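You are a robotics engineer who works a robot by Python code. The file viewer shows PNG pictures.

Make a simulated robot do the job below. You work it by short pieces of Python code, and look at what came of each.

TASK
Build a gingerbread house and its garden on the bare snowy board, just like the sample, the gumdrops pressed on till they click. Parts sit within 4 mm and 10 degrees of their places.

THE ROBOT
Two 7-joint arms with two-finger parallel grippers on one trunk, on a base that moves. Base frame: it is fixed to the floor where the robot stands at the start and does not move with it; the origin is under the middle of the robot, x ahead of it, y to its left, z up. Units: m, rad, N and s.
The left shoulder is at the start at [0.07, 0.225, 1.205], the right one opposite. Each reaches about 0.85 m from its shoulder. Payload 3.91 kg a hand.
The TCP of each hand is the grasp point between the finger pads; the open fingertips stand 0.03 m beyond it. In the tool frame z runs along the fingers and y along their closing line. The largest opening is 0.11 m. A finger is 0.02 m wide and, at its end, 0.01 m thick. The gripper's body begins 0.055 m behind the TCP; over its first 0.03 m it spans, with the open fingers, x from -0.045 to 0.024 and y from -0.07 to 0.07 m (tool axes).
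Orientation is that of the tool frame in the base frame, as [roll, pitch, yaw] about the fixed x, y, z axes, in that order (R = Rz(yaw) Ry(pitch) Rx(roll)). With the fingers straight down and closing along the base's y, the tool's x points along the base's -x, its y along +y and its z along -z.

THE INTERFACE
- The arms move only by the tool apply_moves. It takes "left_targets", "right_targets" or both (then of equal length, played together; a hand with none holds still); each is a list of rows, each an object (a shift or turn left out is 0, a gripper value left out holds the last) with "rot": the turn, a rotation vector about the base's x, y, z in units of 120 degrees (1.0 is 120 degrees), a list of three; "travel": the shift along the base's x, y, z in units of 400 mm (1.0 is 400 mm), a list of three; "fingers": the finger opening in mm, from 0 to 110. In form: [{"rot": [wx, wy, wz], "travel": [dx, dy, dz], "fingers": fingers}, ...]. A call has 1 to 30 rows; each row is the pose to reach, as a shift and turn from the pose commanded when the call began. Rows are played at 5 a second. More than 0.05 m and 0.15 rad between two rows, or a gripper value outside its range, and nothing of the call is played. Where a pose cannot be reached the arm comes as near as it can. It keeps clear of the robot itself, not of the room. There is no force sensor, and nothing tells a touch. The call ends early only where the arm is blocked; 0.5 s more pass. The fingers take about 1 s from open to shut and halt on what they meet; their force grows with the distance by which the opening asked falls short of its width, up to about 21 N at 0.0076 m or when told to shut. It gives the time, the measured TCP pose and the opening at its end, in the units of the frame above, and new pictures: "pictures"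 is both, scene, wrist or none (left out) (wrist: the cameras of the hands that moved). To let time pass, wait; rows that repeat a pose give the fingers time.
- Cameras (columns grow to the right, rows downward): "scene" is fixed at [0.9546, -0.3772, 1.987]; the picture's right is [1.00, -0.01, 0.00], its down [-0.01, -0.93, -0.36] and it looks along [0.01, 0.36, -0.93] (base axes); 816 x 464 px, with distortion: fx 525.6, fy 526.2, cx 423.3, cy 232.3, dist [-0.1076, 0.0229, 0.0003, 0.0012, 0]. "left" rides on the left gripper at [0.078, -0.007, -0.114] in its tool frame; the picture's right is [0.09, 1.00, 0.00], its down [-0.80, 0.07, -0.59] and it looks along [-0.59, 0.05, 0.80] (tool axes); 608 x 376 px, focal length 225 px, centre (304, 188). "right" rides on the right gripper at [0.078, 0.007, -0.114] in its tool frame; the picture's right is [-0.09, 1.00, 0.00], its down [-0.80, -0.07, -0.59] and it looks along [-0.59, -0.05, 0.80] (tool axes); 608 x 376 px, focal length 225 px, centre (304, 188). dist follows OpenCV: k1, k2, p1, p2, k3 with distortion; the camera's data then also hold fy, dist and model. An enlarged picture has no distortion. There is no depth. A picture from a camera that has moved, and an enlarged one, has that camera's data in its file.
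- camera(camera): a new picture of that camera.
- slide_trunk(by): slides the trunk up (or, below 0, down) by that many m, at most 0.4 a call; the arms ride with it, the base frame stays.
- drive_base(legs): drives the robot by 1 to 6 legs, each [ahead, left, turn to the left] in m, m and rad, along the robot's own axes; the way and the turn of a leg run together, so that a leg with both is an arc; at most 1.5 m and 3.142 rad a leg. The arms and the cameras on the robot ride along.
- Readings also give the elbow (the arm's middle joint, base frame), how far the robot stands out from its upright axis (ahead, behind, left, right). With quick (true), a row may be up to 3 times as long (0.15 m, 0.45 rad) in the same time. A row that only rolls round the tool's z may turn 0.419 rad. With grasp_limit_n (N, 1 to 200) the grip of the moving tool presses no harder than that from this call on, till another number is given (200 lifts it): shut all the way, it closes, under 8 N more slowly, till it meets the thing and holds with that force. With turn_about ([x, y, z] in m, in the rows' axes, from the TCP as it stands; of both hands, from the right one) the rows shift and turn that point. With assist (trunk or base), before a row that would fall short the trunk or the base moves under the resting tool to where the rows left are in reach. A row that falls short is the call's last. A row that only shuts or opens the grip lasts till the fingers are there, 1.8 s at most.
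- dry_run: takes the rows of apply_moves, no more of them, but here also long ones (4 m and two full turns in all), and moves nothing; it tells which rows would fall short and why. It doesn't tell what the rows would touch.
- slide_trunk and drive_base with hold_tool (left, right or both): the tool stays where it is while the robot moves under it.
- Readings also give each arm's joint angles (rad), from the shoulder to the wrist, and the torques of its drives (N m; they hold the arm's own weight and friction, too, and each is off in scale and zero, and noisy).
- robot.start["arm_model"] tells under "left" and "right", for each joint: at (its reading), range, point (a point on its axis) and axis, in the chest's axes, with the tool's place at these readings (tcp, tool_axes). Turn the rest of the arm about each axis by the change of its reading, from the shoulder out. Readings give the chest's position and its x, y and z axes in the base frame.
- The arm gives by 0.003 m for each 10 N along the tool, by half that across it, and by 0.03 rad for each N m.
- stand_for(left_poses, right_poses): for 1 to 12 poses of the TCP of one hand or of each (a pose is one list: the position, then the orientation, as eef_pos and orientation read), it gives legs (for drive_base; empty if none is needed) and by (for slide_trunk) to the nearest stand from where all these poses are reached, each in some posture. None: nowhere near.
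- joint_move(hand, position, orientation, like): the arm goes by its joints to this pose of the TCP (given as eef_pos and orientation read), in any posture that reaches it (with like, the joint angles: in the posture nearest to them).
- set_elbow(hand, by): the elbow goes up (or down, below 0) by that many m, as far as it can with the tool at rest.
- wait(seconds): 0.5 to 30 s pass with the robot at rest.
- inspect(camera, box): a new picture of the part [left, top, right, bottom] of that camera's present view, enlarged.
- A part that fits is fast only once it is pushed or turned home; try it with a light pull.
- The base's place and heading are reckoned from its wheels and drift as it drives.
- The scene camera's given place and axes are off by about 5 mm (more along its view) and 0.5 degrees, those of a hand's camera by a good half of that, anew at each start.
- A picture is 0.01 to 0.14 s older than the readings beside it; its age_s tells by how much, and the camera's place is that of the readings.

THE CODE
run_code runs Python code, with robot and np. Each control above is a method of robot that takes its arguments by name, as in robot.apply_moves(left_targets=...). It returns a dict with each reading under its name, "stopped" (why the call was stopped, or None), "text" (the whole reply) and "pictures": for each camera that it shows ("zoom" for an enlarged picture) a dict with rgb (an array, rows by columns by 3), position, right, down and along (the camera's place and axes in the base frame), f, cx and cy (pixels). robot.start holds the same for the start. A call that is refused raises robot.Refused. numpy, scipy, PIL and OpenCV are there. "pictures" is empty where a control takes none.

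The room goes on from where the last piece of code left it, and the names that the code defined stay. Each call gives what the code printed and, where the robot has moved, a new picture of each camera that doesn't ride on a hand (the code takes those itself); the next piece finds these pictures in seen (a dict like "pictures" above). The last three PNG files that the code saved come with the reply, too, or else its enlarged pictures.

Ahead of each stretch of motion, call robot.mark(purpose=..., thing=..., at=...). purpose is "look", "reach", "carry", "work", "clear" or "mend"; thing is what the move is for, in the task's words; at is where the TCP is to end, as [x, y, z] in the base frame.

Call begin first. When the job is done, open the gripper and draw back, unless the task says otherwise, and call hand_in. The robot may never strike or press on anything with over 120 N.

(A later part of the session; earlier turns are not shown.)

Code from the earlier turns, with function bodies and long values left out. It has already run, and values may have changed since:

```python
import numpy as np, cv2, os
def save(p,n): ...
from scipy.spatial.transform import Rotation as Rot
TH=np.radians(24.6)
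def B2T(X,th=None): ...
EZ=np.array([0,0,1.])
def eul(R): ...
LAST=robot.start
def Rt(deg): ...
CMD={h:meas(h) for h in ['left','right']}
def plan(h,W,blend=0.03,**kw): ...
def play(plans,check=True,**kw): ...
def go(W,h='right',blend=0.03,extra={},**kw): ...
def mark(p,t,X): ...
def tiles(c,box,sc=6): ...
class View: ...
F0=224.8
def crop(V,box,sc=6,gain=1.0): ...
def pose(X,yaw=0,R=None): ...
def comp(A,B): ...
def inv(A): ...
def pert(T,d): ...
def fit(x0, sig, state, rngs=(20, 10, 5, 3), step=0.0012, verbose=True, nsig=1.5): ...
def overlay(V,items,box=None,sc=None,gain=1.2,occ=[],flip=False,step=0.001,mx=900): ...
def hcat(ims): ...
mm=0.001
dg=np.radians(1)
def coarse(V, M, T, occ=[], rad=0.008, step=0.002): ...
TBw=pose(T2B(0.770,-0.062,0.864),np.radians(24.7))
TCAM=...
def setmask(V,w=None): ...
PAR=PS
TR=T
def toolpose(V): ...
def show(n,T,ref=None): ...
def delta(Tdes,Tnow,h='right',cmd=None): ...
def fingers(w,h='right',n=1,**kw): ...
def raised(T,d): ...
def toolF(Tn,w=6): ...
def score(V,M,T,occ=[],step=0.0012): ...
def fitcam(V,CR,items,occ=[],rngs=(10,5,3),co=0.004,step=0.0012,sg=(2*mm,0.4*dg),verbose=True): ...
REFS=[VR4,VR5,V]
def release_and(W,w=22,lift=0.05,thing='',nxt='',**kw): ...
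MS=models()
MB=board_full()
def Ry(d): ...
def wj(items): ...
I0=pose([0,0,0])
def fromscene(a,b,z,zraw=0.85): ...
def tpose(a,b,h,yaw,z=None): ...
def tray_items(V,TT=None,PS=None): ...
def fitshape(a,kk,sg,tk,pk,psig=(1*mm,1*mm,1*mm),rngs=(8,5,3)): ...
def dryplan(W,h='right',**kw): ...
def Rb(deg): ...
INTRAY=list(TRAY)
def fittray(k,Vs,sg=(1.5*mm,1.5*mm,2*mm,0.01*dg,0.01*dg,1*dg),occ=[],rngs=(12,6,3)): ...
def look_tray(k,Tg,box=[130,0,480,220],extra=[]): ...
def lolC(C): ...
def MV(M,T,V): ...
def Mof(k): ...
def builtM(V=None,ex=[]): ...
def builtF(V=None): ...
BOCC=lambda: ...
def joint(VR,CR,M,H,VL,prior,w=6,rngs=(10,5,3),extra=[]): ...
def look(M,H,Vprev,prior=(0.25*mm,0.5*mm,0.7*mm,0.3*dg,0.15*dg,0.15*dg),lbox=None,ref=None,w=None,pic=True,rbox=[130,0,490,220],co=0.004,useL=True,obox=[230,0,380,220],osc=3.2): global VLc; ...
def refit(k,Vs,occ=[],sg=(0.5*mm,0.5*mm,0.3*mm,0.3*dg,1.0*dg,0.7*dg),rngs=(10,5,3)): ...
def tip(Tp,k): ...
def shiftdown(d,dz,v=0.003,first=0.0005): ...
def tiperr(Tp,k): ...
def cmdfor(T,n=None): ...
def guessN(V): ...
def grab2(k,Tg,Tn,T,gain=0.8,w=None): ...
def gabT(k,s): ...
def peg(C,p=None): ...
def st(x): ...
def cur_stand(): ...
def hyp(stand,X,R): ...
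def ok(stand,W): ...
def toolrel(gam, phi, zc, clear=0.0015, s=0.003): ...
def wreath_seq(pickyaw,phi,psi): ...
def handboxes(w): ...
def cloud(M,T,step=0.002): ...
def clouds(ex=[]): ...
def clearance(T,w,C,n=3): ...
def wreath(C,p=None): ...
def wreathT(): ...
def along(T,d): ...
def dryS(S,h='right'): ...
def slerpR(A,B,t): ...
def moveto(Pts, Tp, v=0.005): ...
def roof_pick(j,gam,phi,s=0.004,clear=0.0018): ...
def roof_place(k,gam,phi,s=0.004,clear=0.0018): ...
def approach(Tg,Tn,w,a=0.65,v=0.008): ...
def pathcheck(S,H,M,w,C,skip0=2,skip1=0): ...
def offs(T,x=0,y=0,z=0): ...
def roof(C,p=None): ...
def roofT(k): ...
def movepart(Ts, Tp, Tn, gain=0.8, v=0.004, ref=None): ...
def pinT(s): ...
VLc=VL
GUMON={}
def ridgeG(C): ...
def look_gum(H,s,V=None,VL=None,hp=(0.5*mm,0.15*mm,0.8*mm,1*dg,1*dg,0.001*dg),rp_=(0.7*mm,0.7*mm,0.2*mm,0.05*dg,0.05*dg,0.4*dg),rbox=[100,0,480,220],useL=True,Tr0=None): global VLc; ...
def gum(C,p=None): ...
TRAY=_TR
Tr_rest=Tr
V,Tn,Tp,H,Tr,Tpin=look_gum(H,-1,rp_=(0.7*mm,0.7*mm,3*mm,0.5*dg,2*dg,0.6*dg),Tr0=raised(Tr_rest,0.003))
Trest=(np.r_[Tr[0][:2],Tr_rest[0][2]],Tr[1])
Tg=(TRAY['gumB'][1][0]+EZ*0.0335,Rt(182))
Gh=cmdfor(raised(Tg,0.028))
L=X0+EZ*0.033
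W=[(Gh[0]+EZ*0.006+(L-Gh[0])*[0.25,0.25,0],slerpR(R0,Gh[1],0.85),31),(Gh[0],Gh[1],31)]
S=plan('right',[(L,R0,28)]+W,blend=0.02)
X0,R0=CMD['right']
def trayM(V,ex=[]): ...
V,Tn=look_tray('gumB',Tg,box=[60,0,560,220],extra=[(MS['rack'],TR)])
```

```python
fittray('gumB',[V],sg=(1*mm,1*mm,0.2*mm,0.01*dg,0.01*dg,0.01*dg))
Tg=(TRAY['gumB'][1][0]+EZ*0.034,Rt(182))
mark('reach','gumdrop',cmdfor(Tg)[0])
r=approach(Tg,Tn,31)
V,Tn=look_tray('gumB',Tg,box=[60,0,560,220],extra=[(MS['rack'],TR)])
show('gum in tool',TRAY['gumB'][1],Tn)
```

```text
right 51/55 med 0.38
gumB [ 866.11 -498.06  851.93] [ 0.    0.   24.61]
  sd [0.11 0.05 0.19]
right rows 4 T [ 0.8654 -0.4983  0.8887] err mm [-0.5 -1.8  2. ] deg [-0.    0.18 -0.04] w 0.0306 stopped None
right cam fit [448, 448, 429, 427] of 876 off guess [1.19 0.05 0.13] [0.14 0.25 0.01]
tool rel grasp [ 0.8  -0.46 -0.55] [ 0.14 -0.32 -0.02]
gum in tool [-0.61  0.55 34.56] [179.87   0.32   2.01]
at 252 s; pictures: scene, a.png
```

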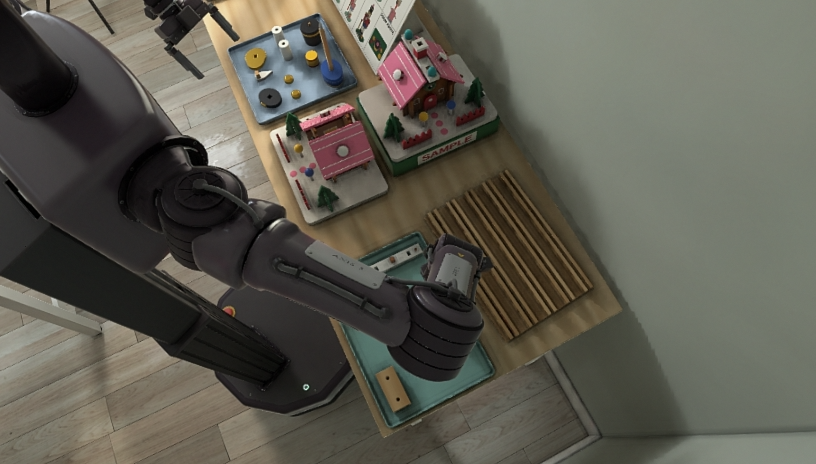

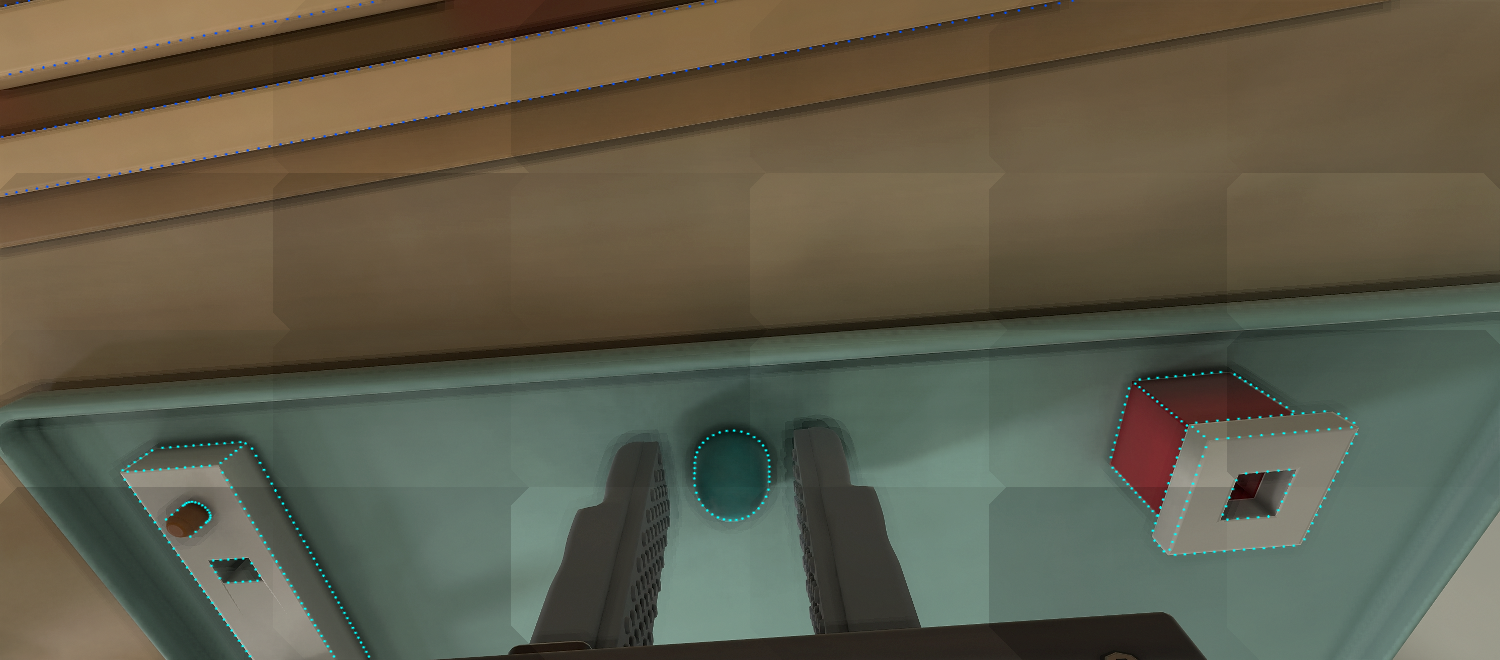

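```python
print(PAR['U'])
Tg=(TRAY['gumB'][1][0]+EZ*0.0336,Rt(182))
H=grab2('gumB',Tg,Tn,TRAY['gumB'][1],gain=0.7)
H=(np.array([H[0][0],0,H[0][2]-0.0008]),H[1])
show('H',H,I0)
INTRAY.remove('gumB')
Tpin=pinT(1)
Tgum=(Tpin[0]+EZ*0.0135,TRAY['gumB'][1][1])
G=cmdfor(comp(Tgum,inv(H)))
X0,R0=CMD['right']
W=[(np.r_[X0[:2],G[0][2]+0.008],R0),(G[0]+EZ*0.008,G[1]),(G[0],G[1])]
mark('carry','gumdrop',G[0])
r=go(W,blend=0.012)
V,Tn,Tp,H,Tr,Tpin=look_gum(H,1,hp=(0.7*mm,0.3*mm,1.2*mm,1*dg,1*dg,0.001*dg))
```

```text
{'r0': np.float64(9.393123121210843), 'r': np.float64(9.164588991366289), 'h0': np.float64(7.027409988495414), 'h': np.float64(18.399742896734708), 'p': np.float64(2.1708600745313986)}
right rows 2 T [ 0.8653 -0.5002  0.8873] err mm [-0.1 -3.4  1.2] deg [-0.12  0.23 -0.04] w 0.0174 stopped None
H [-0.05  0.   33.09] [179.87   0.32   2.01]
right rows 7 T [ 0.8655 -0.37    0.9124] err mm [-0.7 -3.   1.3] deg [-0.25  0.18 -0.03] w 0.0174 stopped None
[1024, 1024, 1024, 1024] [(198, 215), (11, 23), (798, 1105), (16, 23)]
ridge moved [ 0.21  0.53 -0.19] [0.   0.02 0.1 ]
H [-0.02 -0.01 32.73] [179.75   0.59   2.01]
sd H [0.18 0.12 0.33]
gumdrop rel pin [ 0.15 -0.63 13.9 ] [-0.09 -0.2  -1.47]
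tool - cmd [ 0.88 -0.88 -0.51] torques [9.87, 3.22, 5.45, 2.26, -0.01, -0.29, 0.15]
at 255 s; pictures: scene, a.png
```

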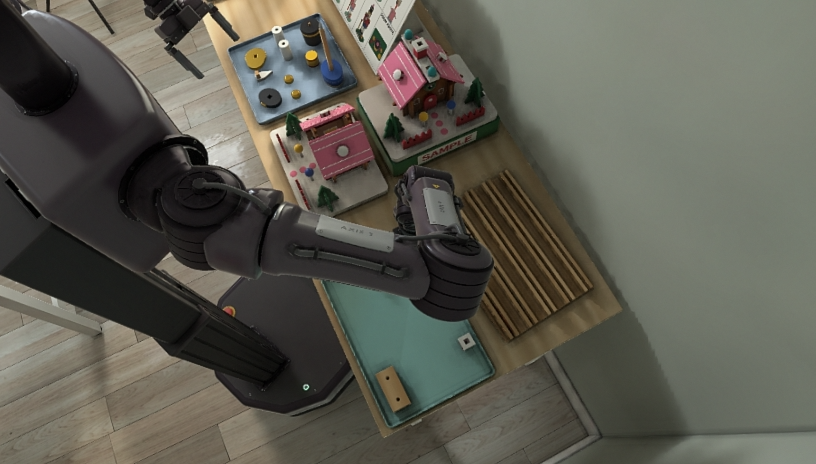

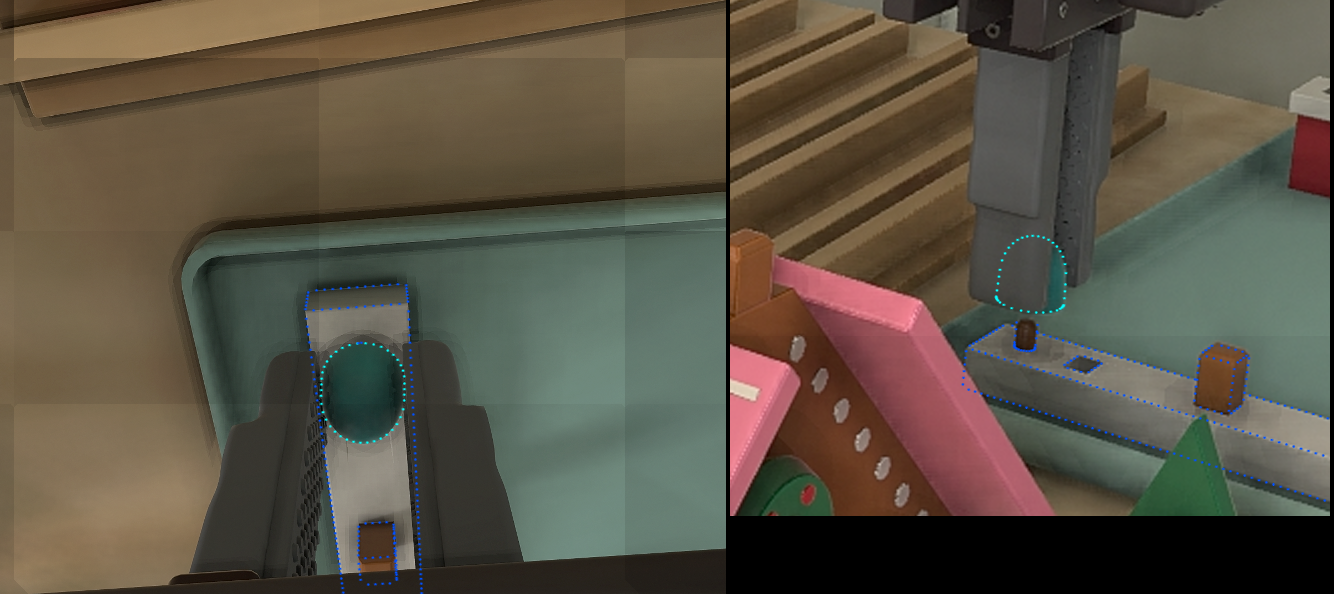

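```python
TRAY['ridge']=('B',Tr)
d=(Tpin[0]-Tp[0])*[1,1,0]*0.75
mark('work','gumdrop',CMD['right'][0]+d-EZ*0.0148)
r=shiftdown(d,0.0148,v=0.003)
V,Tn,Tp,H,Tr,Tpin=look_gum(H,1,hp=(0.3*mm,0.15*mm,0.6*mm,0.3*dg,0.3*dg,0.001*dg))
show('tool rel pin',Tn,Tpin)
```

```text
right rows 6 T [ 0.8653 -0.3686  0.8992] err mm [-0.8 -2.   2.9] deg [-0.19  0.07 -0.15] w 0.0174 stopped None
[851, 851, 850, 850] [(141, 171), (13, 24), (678, 981), (18, 24)]
ridge moved [-0.37 -0.49 -0.06] [ 0.01  0.02 -0.24]
H [-0.06  0.02 32.93] [179.78   0.62   2.01]
sd H [0.15 0.09 0.27]
gumdrop rel pin [ 0.19 -0.07  0.19] [-0.1 -0.2 -1.2]
tool - cmd [ 0.76 -1.48  0.69] torques [8.39, 2.26, 4.88, 2.04, -0.07, -0.01, 0.08]
tool rel pin [ 0.49 -0.12 33.12] [-179.87    0.42    0.81]
at 256 s; pictures: scene, a.png
```

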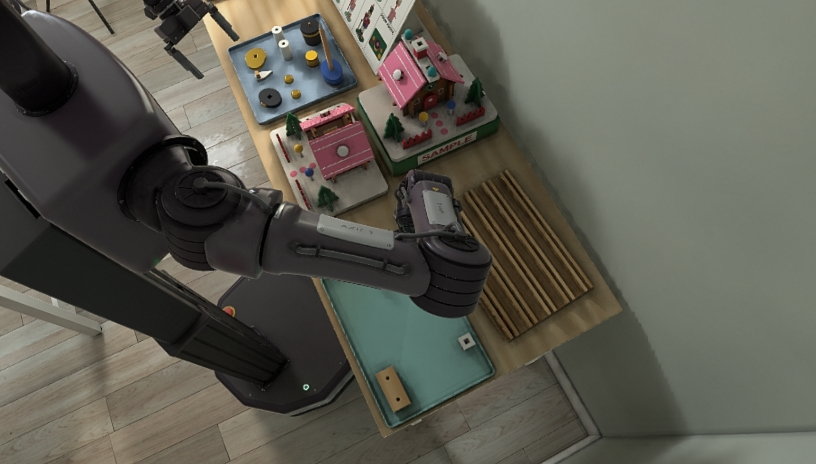

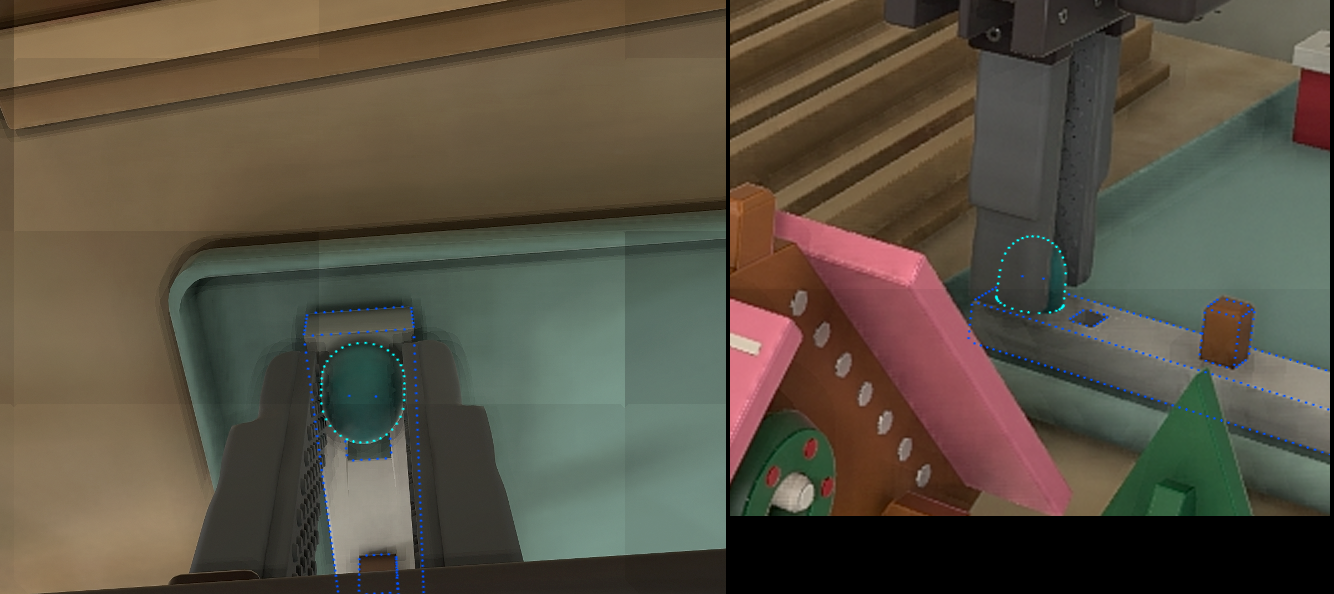

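```python
mark('work','gumdrop',CMD['right'][0]-EZ*0.0058)
r=shiftdown(np.zeros(3),0.0058,v=0.002,first=0.002)
V,Tn,Tp,H,Tr,Tpin=look_gum(H,1,hp=(0.3*mm,0.15*mm,0.6*mm,0.3*dg,0.3*dg,0.001*dg))
show('tool rel pin',Tn,Tpin)
```

```text
right rows 3 T [ 0.8652 -0.3692  0.8964] err mm [-0.9 -2.6  5.9] deg [-0.19  0.07 -0.15] w 0.0173 stopped None
[804, 803, 798, 797] [(124, 156), (3, 23), (666, 965), (10, 24)]
ridge moved [-0.19 -0.63 -0.06] [ 0.01  0.07 -0.09]
H [-0.57  0.09 31.57] [179.84   0.69   2.01]
sd H [0.19 0.12 0.34]
gumdrop rel pin [ 0.11 -0.07 -1.46] [ 0.01 -0.47 -1.24]
tool - cmd [ 1.27 -1.39  3.44] torques [6.41, 0.89, 3.87, 1.42, 0.68, -0.01, 0.18]
tool rel pin [ 0.79 -0.06 30.11] [-179.82    0.21    0.77]
at 257 s; pictures: scene, a.png
```

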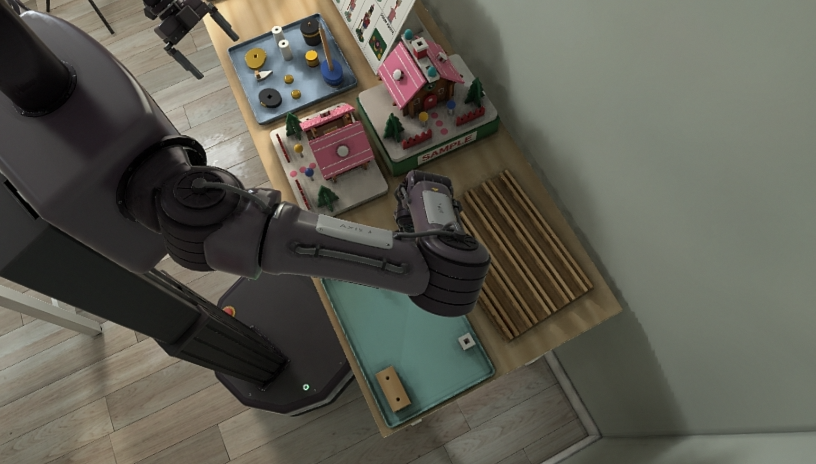

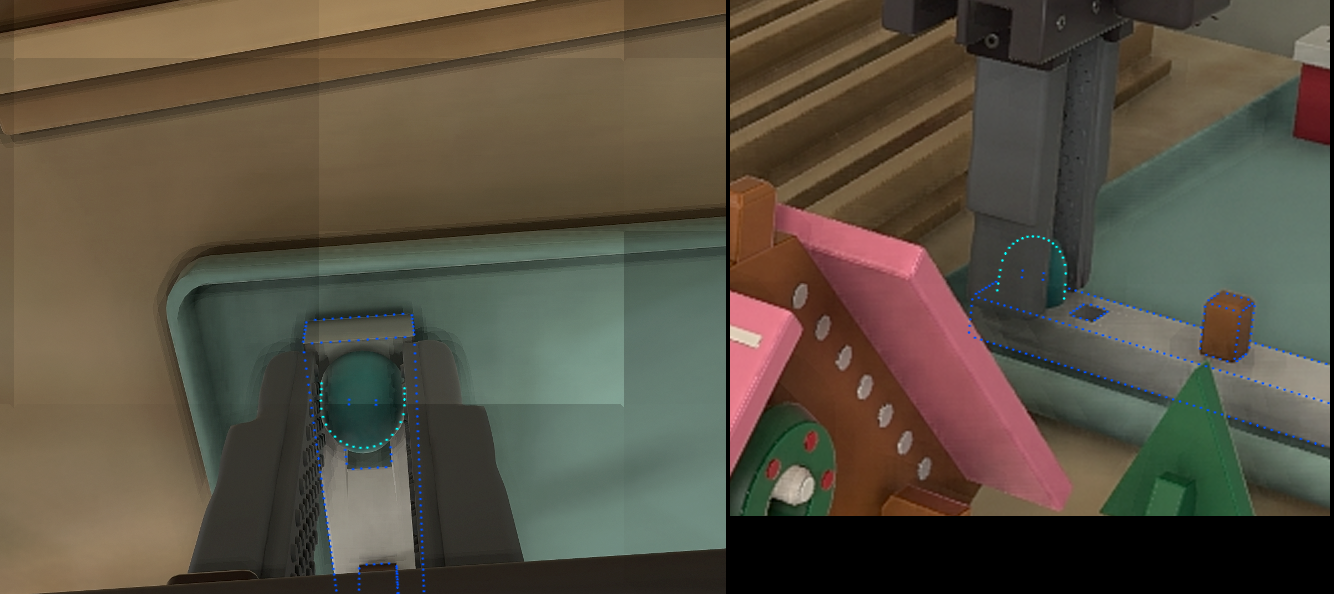

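```python
H=(np.array([-0.0005,0.0001,0.0303]),H[1])
V,Tn,Tp,H,Tr,Tpin=look_gum(H,1,V=V,VL=VLc,hp=(0.6*mm,0.15*mm,1.0*mm,0.3*dg,0.3*dg,0.001*dg))
X0,R0=CMD['right'];Tr_rest=Tr
mark('work','gumdrop',X0+EZ*0.0075)
r=play({'right':np.array([np.r_[X0+EZ*z,0,0,0,0] for z in (0.004,0.0075)])})
V,Tn,Tp,H,Tr,Tpin=look_gum(H,1,hp=(0.4*mm,0.15*mm,0.6*mm,0.3*dg,0.3*dg,0.001*dg),rp_=(0.7*mm,0.7*mm,3*mm,0.5*dg,2*dg,0.6*dg),Tr0=raised(Tr_rest,0.002))
show('tool rel pin',Tn,Tpin)
```

```text
[822, 821, 821, 821] [(123, 151), (12, 23), (666, 965), (19, 24)]
ridge moved [-0.19 -0.63 -0.06] [ 0.01  0.07 -0.08]
H [-0.59  0.07 30.17] [179.83   0.71   2.01]
sd H [0.18 0.09 0.3 ]
gumdrop rel pin [ 0.06 -0.05 -0.13] [-0.   -0.48 -1.24]
tool - cmd [ 1.25 -1.37  3.37] torques [6.41, 0.89, 3.87, 1.42, 0.68, -0.01, 0.18]
right rows 2 T [ 0.8647 -0.3685  0.8986] err mm [-1.4 -1.9  0.6] deg [-0.25  0.24  0.03] w 0.0173 stopped None
[932, 932, 932, 851] [(131, 147), (12, 23), (768, 984), (20, 24)]
ridge moved [-0.54 -0.45  2.7 ] [ 0.19  0.24 -0.36]
H [-0.5   0.04 30.01] [179.82   0.72   2.01]
sd H [0.16 0.09 0.27]
gumdrop rel pin [ 0.16 -0.03  0.1 ] [-0.18 -0.48 -1.11]
tool - cmd [ 1.04 -1.54 -1.48] torques [10.96, 3.22, 5.6, 1.78, -0.16, -0.09, -0.02]
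tool rel pin [ 0.78  0.02 30.11] [-179.99    0.24    0.9 ]
at 258 s; pictures: scene, a.png
```

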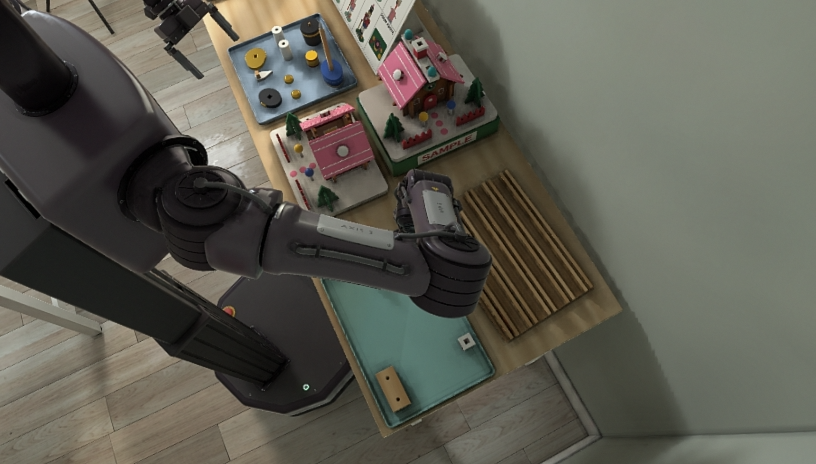

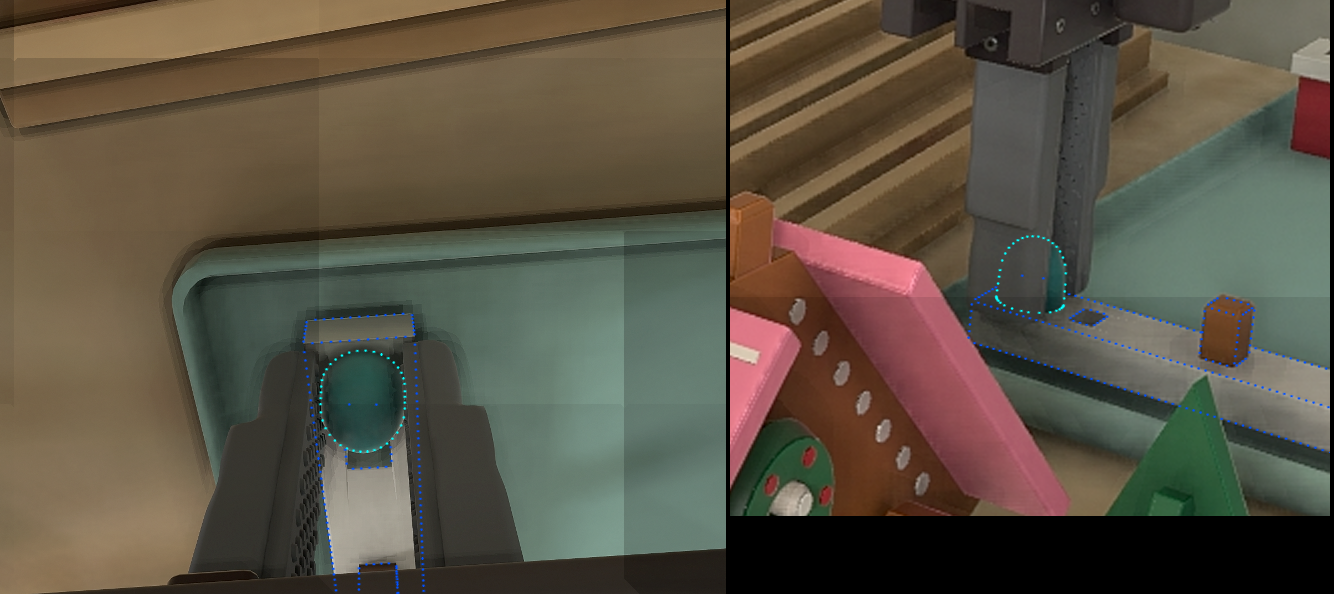

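```python
GUMON['gumB']=pose([0.058,0,0.012-0.0002])
Trest=(np.r_[Tr[0][:2],Tr_rest[0][2]],Rot.from_euler('z',eul(Tr[1])[2]).as_matrix());TRAY['ridge']=('B',Trest)
X0,R0=CMD['right']
mark('work','gumdrop',X0-EZ*0.0032)
r=play({'right':np.array([np.r_[X0-EZ*0.0032,0,0,0,0]])})
yawr=np.degrees(eul(Trest[1])[2])-np.degrees(TH) if TH<2 else np.degrees(eul(Trest[1])[2])-TH
print(yawr)
Tg=(Trest[0]+EZ*0.0355,Rt(180+yawr))
G=cmdfor(Tg)
mark('clear','gumdrop',CMD['right'][0]);fingers(32)
mark('reach','ridge',G[0])
X0,R0=CMD['right']
r=go([(X0*0.6+G[0]*0.4+EZ*0.003,G[1]),(G[0],G[1])],blend=0.01,v=0.02)
V,Tn=look_tray('ridge',Tg,box=[130,0,480,220],extra=[(MS['rack'],TR)])
```

```text
right rows 1 T [ 0.8649 -0.3692  0.8962] err mm [-1.2 -2.6  1.4] deg [-0.25  0.24  0.03] w 0.0173 stopped None
1.3487382927356215
right rows 1 T [ 0.8653 -0.3694  0.8959] err mm [-0.8 -2.9  1.1] deg [-0.25  0.24  0.03] w 0.0325 stopped None
right rows 4 T [ 0.8088 -0.3694  0.8948] err mm [ 1.2 -0.8  7.1] deg [ 0.54 -0.43 -0.33] w 0.0327 stopped None
right cam fit [42, 41, 18, 18] of 482 off guess [-1.65 -4.5  -0.16] [-0.25  0.01 -0.95]
tool rel grasp [-1.66  3.64  0.17] [-0.25 -0.02  0.95]
at 261 s; pictures: scene, a.png
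```

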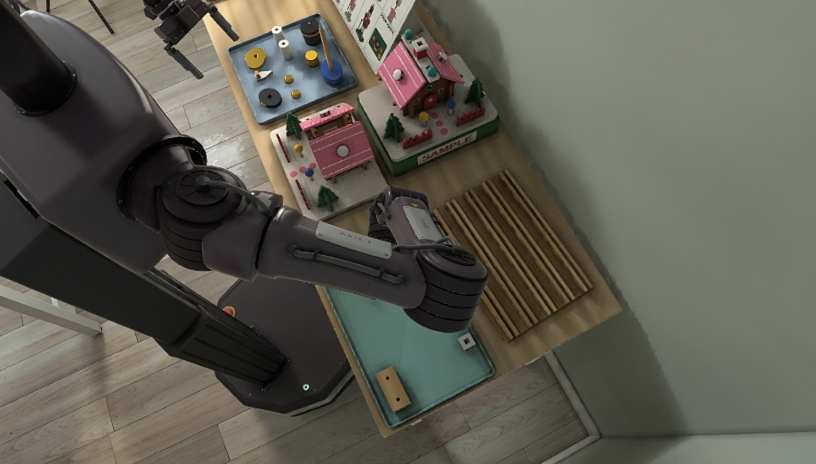

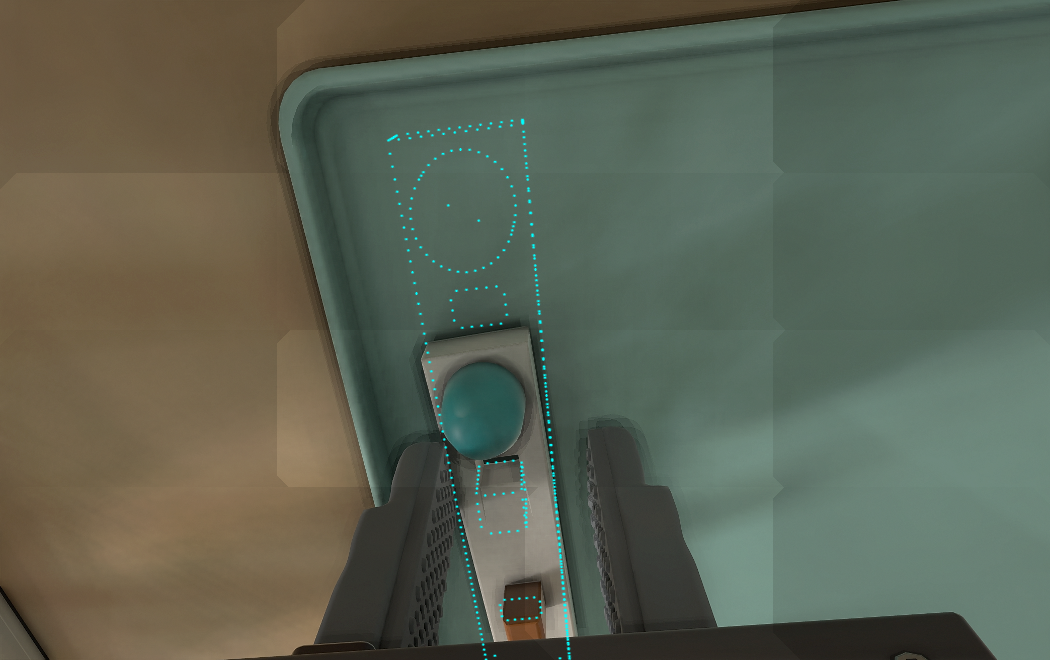

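```python
REFS.pop()
VR=V
VL=View(tiles('left',[215,10,395,215]),'left');setmask(VL);fitcam(VL,VLc.CR,[(MB,TBw)]+builtM(VLc),co=0,rngs=(6,3),step=0.002,verbose=False);VLc=VL
bl=VL.nrm(np.array([offs(Trest,-0.04)[0]]))[0]*F0+[304,188]
print(bl)
save(crop(VL,[bl[0]-45,bl[1]-30,bl[0]+45,bl[1]+30],12,1.3)[::-1,::-1],'b.png')
save(crop(VR,[230,90,380,220],6,1.4),'c.png')
print(LAST['right_joint torques'])
```

```text
[243.1362 147.1271]
[1.88, 3.22, -0.1, 2.6, -0.89, 0.44, -0.04]
at 261 s; pictures: b.png, c.png
```

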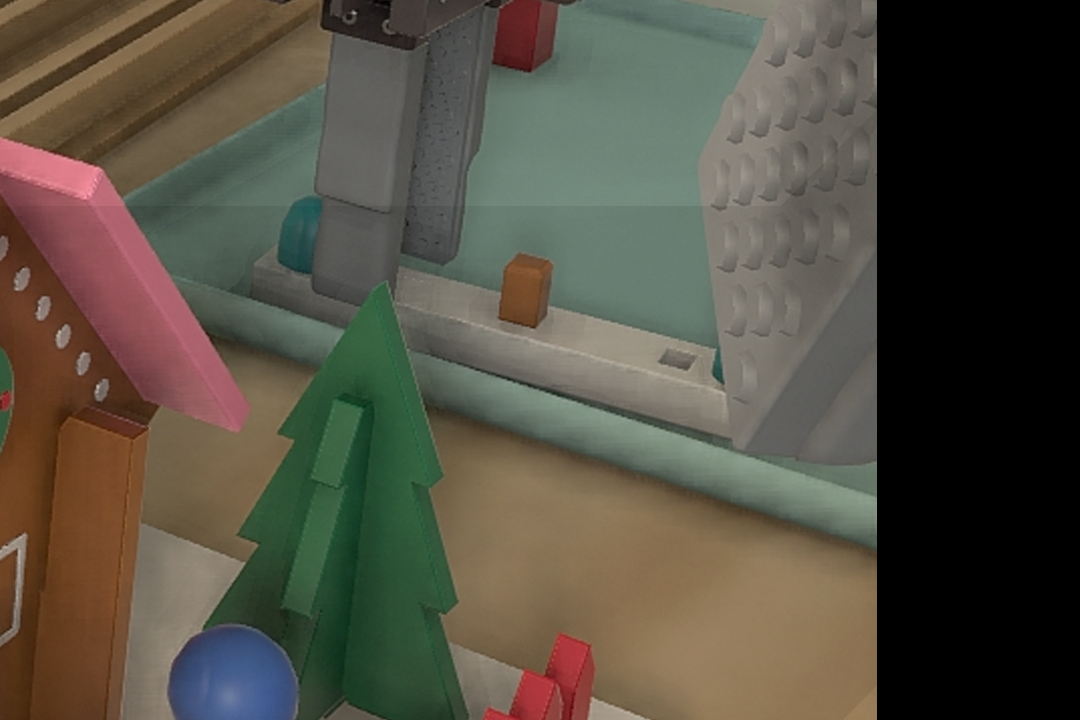

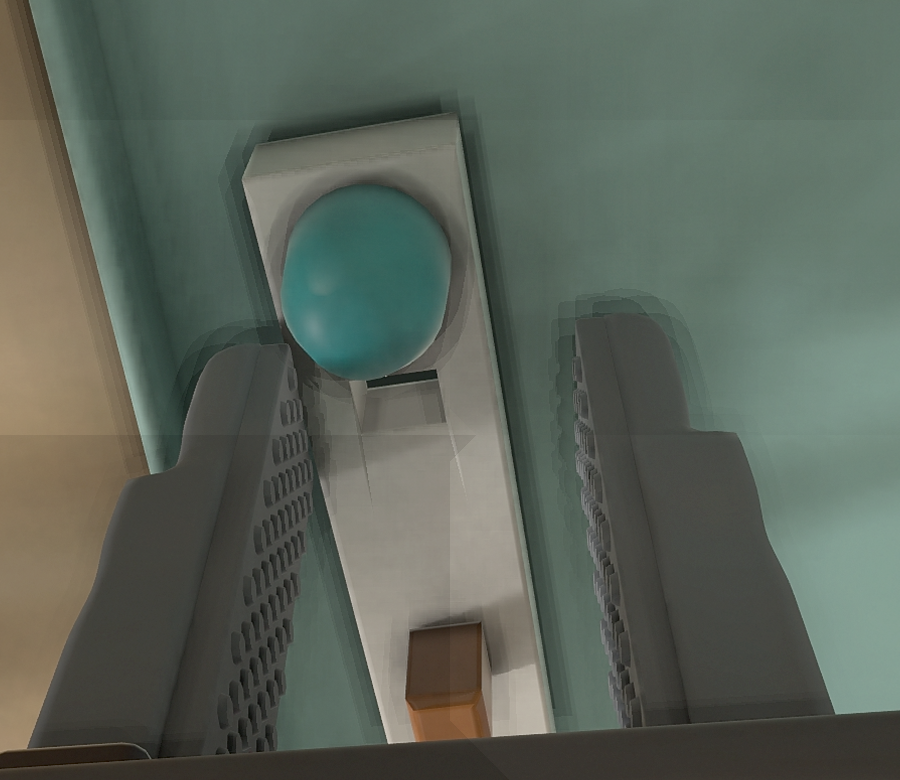

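```python
CR=guessN(VR);CR=(CR[0]+EZ*0.0065,CR[1]);Ti=inv(TCAM['right']);w=33
res=[]
for dx in (-0.039,-0.042,-0.045):
  for dy,yw in ((0,0),(0.0,3),(-0.002,4),(0.002,3)):
    T0=comp(Trest,(np.array([dx,dy,0]),Rot.from_euler('z',yw,degrees=True).as_matrix()))
    Mr=MV(ridgeG,T0,CR[0]);Mrl=MV(ridgeG,T0,VL);FL=builtF(VL)
    def st(x):
        C=pert(CR,x[:6]);Tn=comp(C,Ti);T=pert(T0,x[6:])
        return [(VR,C,Mr,T,[]),(VL,VL.CR,Mrl,T,FL+toolF(Tn,w))]
    x=fit(np.zeros(12),[2*mm]*3+[0.5*dg]*3+[3*mm,3*mm,0.2*mm,0.05*dg,0.05*dg,2*dg],st,rngs=(24,14,8,4,3),step=0.001,verbose=False);s_=st(x)
    sc=[score(v,m,t,o,0.001) if setattr(v,'CR',c) is None and setattr(v,'C',c[0]) is None and setattr(v,'R',c[1]) is None else 0 for v,c,m,t,o in s_]
    res.append((sum(a for a,b in sc),sc,s_))
res.sort(key=lambda o:-o[0]);o=res[0];print([int(r[0]) for r in res],o[1])
VR.CR=o[2][0][1];VR.C,VR.R=VR.CR;Tr=o[2][0][3];Tn=toolpose(VR);show('ridge',Tr);show('rel old',Tr,Trest);show('tool rel ridge',Tn,Tr)
save(hcat([overlay(VR,[(MV(ridgeG,Tr,VR),Tr)],box=[200,60,400,220],sc=4,step=0.002),overlay(VL,[(MV(ridgeG,Tr,VL),Tr)],flip=True,step=0.002,mx=700)]),'a.png')
```

```text
[609, 523, 446, 434, 311, 306, 288, 280, 272, 215, 198, 162] [(308.77724073420814, 398), (300.64812257299474, 445)]
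ridge [ 772.91 -366.21  851.89] [-0.01  0.01 30.5 ]
rel old [-35.21   3.97  -0.01] [-0.01  0.01  4.55]
tool rel ridge [38.42 -5.32 41.28] [-179.01   -0.52   -4.52]
at 261 s; pictures: a.png
```

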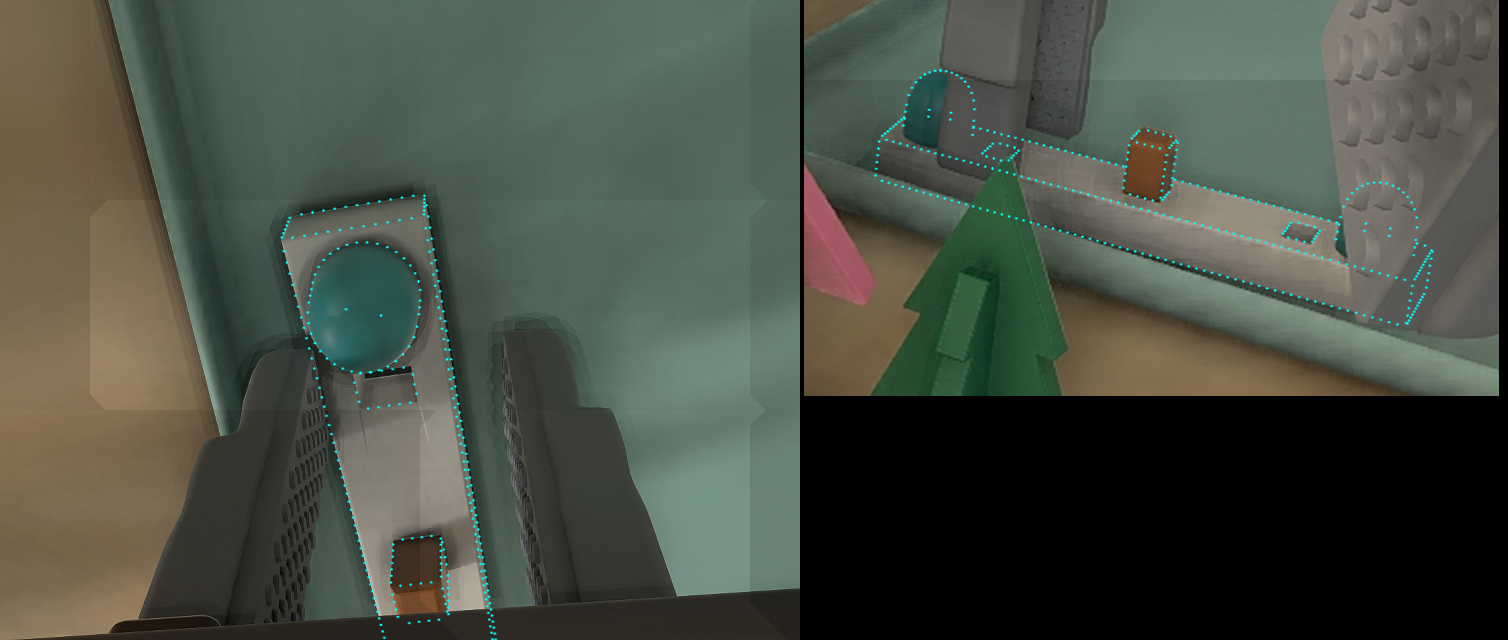

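```python
TRAY['ridge']=('B',Tr)
yawr=np.degrees(eul(Tr[1])[2])-24.6
Tg=(Tr[0]+EZ*0.0358,Rt(180+yawr))
Gh=cmdfor(raised(Tg,0.016))
X0,R0=CMD['right']
mark('mend','ridge',Gh[0])
r=go([(X0+EZ*0.018,R0),(Gh[0],Gh[1])],blend=0.004,v=0.02)
V,Tn=look_tray('ridge',Tg,box=[130,0,480,220],extra=[(MS['rack'],TR)])
```

```text
right rows 4 T [ 0.7712 -0.3679  0.9057] err mm [-1.1 -2.3  1.7] deg [-0.01  0.33 -0.23] w 0.0327 stopped None
right cam fit [350, 349, 241, 240] of 435 off guess [ 4.27  1.61 -0.55] [0.01 0.34 0.22]
tool rel grasp [  3.71  -0.94 -15.93] [ 0.04 -0.34 -0.22]
at 262 s; pictures: scene, a.png
```

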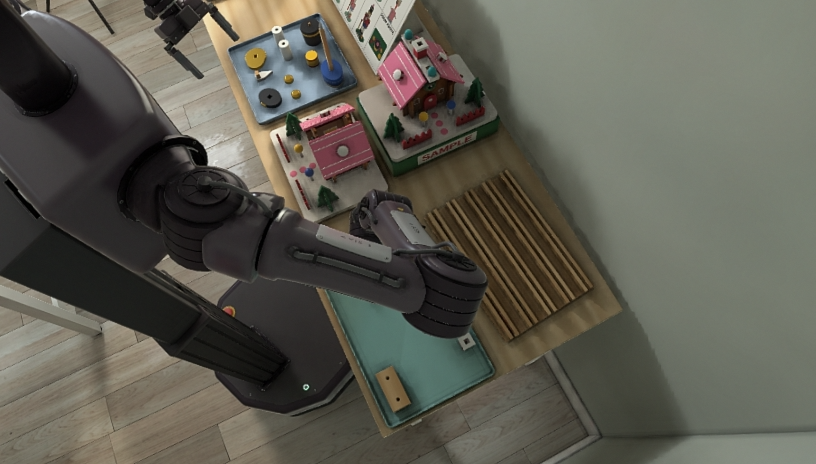

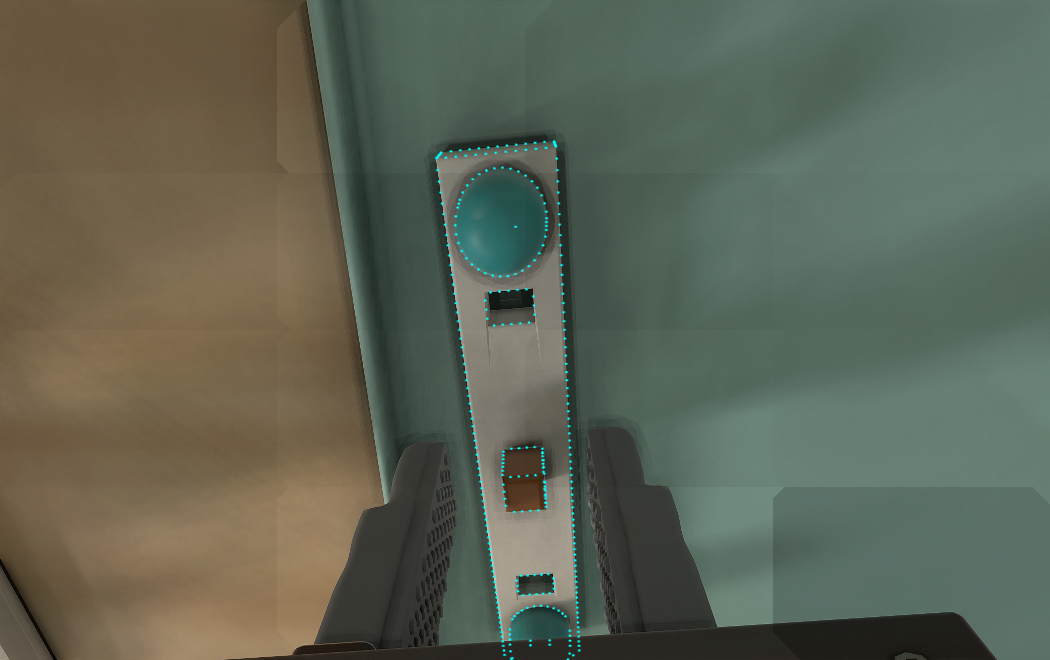

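```python
REFS.pop()
def look_ridge(V=None,T0=None,w=33,sg=(3*mm,2*mm,0.2*mm,0.05*dg,0.05*dg,1*dg)):
    global VLc
    if V is None:
        V=View(tiles('right',[130,0,480,220]),'right');setmask(V)
    VL=View(tiles('left',[215,10,395,215]),'left');setmask(VL);fitcam(VL,VLc.CR,[(MB,TBw)]+builtM(VLc),co=0,rngs=(6,3),step=0.002,verbose=False);VLc=VL
    CR=guessN(V);Ti=inv(TCAM['right']);T0=T0 or TRAY['ridge'][1]
    Mr=MV(ridgeG,T0,CR[0]);Mrl=MV(ridgeG,T0,VL);FL=builtF(VL)
    V.C,V.R=CR;d=coarse(V,Mr,T0,[],rad=0.005);C0=(CR[0]-d,CR[1])
    def st(x):
        C=pert(C0,x[:6]);Tn=comp(C,Ti);T=pert(T0,x[6:])
        return [(V,C,Mr,T,[]),(VL,VL.CR,Mrl,T,FL+toolF(Tn,w))]
    x=fit(np.zeros(12),[2*mm]*3+[0.3*dg]*3+list(sg),st,rngs=(14,8,4,3),step=0.0008);s_=st(x)
    V.CR=s_[0][1];V.C,V.R=V.CR;Tr=s_[0][3];Tn=toolpose(V);show('ridge',Tr);show('tool rel ridge',Tn,Tr);print('tool-cmd',np.round(B2T(Tn[0]-V.cmd[0])*1000,2))
    save(hcat([overlay(V,[(MV(ridgeG,Tr,V),Tr)],box=[230,20,380,220],sc=3.5,step=0.002),overlay(VL,[(MV(ridgeG,Tr,VL),Tr)],flip=True,step=0.002,mx=800)]),'a.png')
    return V,Tn,Tr
V,Tn,Tr=look_ridge(V,offs(TRAY['ridge'][1],-0.002))
for k in GUMON:
    T=comp(Tr,GUMON[k]);M=MV(gum,T,V);Ml=MV(gum,T,VLc)
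    x=fit(np.zeros(3),[0.1*mm,0.1*mm,1*mm],lambda x:[(V,V.CR,M,pert(T,np.r_[x,0,0,0]),[]),(VLc,VLc.CR,Ml,pert(T,np.r_[x,0,0,0]),builtF(VLc)+toolF(Tn,33))],rngs=(6,3),step=0.0005)
    show(k,pert(T,np.r_[x,0,0,0]),Tr);print(fit.sd*1000)
```

```text
right 614/639 med 0.13 | left 516/550 med 0.26
ridge [ 769.58 -368.52  851.89] [ 0.01  0.   30.39]
tool rel ridge [ 3.7   0.97 51.74] [-180.      0.33    0.22]
tool-cmd [ 0.81 -1.54 -0.33]
right 11/11 med 0.11
gumF [-58.    -0.    12.01] [0. 0. 0.]
[0.0993 0.0933 0.1613]
right 61/62 med 0.69 | left 87/89 med 0.17
gumB [57.99  0.01 11.98] [0. 0. 0.]
[0.0442 0.0284 0.1419]
at 262 s; pictures: a.png
```

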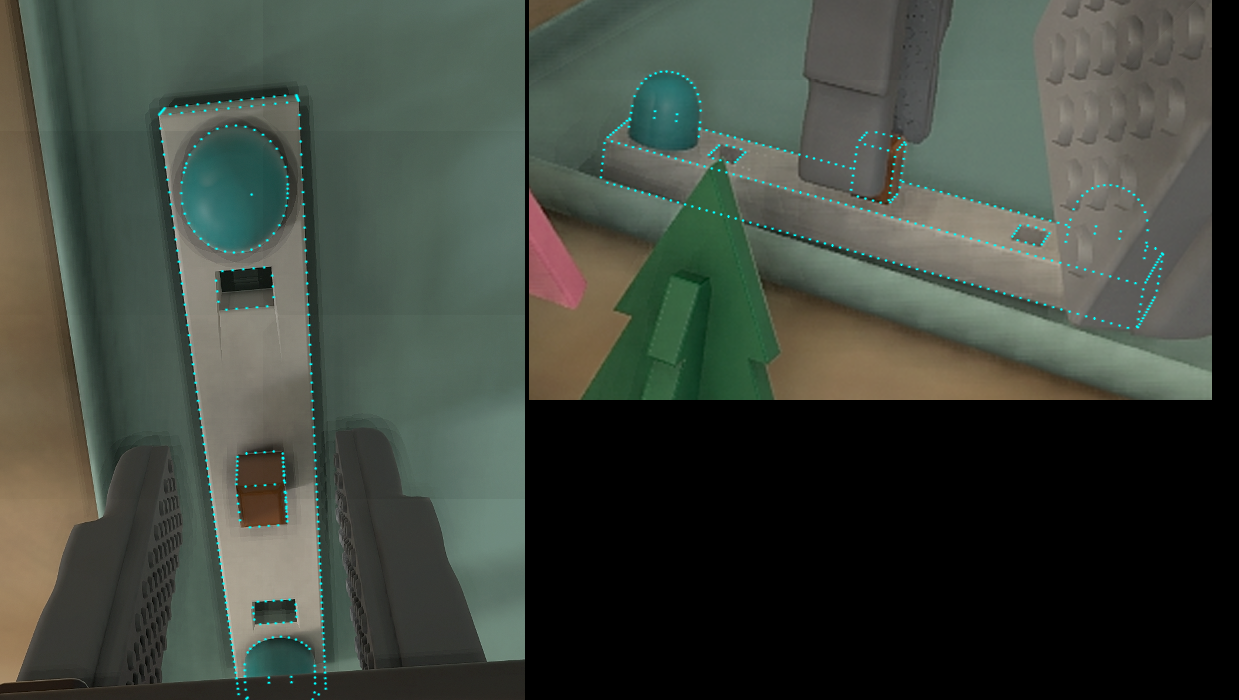

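```python
for k,s in (('gumF',-1),('gumB',1)): GUMON[k]=pose([s*0.058,0,0.012])
TRAY['ridge']=('B',Tr);REFS.append(V)
yawr=np.degrees(eul(Tr[1])[2])-24.6
Tg=(Tr[0]+EZ*0.0358,Rt(180+yawr))
G=delta(Tg,Tn);X0,R0=CMD['right']
mark('reach','ridge',G[0])
r=go([(G[0]+EZ*0.011,G[1]),(G[0],G[1])],blend=0.003,v=0.007,v0=0.007,v1=0.004)
V,Tn,Tr=look_ridge(sg=(0.3*mm,0.3*mm,0.1*mm,0.05*dg,0.05*dg,0.3*dg))
```

```text
right rows 3 T [ 0.7679 -0.3698  0.8902] err mm [-0.8 -2.9  2.2] deg [ 0.09 -0.02 -0.  ] w 0.0327 stopped None
right 567/583 med 0.15 | left 447/463 med 0.34
ridge [ 769.57 -368.51  851.87] [ 0.02  0.02 30.33]
tool rel ridge [ 0.03 -0.01 35.45] [-179.91   -0.22    0.23]
tool-cmd [ 0.85 -1.56 -0.69]
at 263 s; pictures: scene, a.png
```

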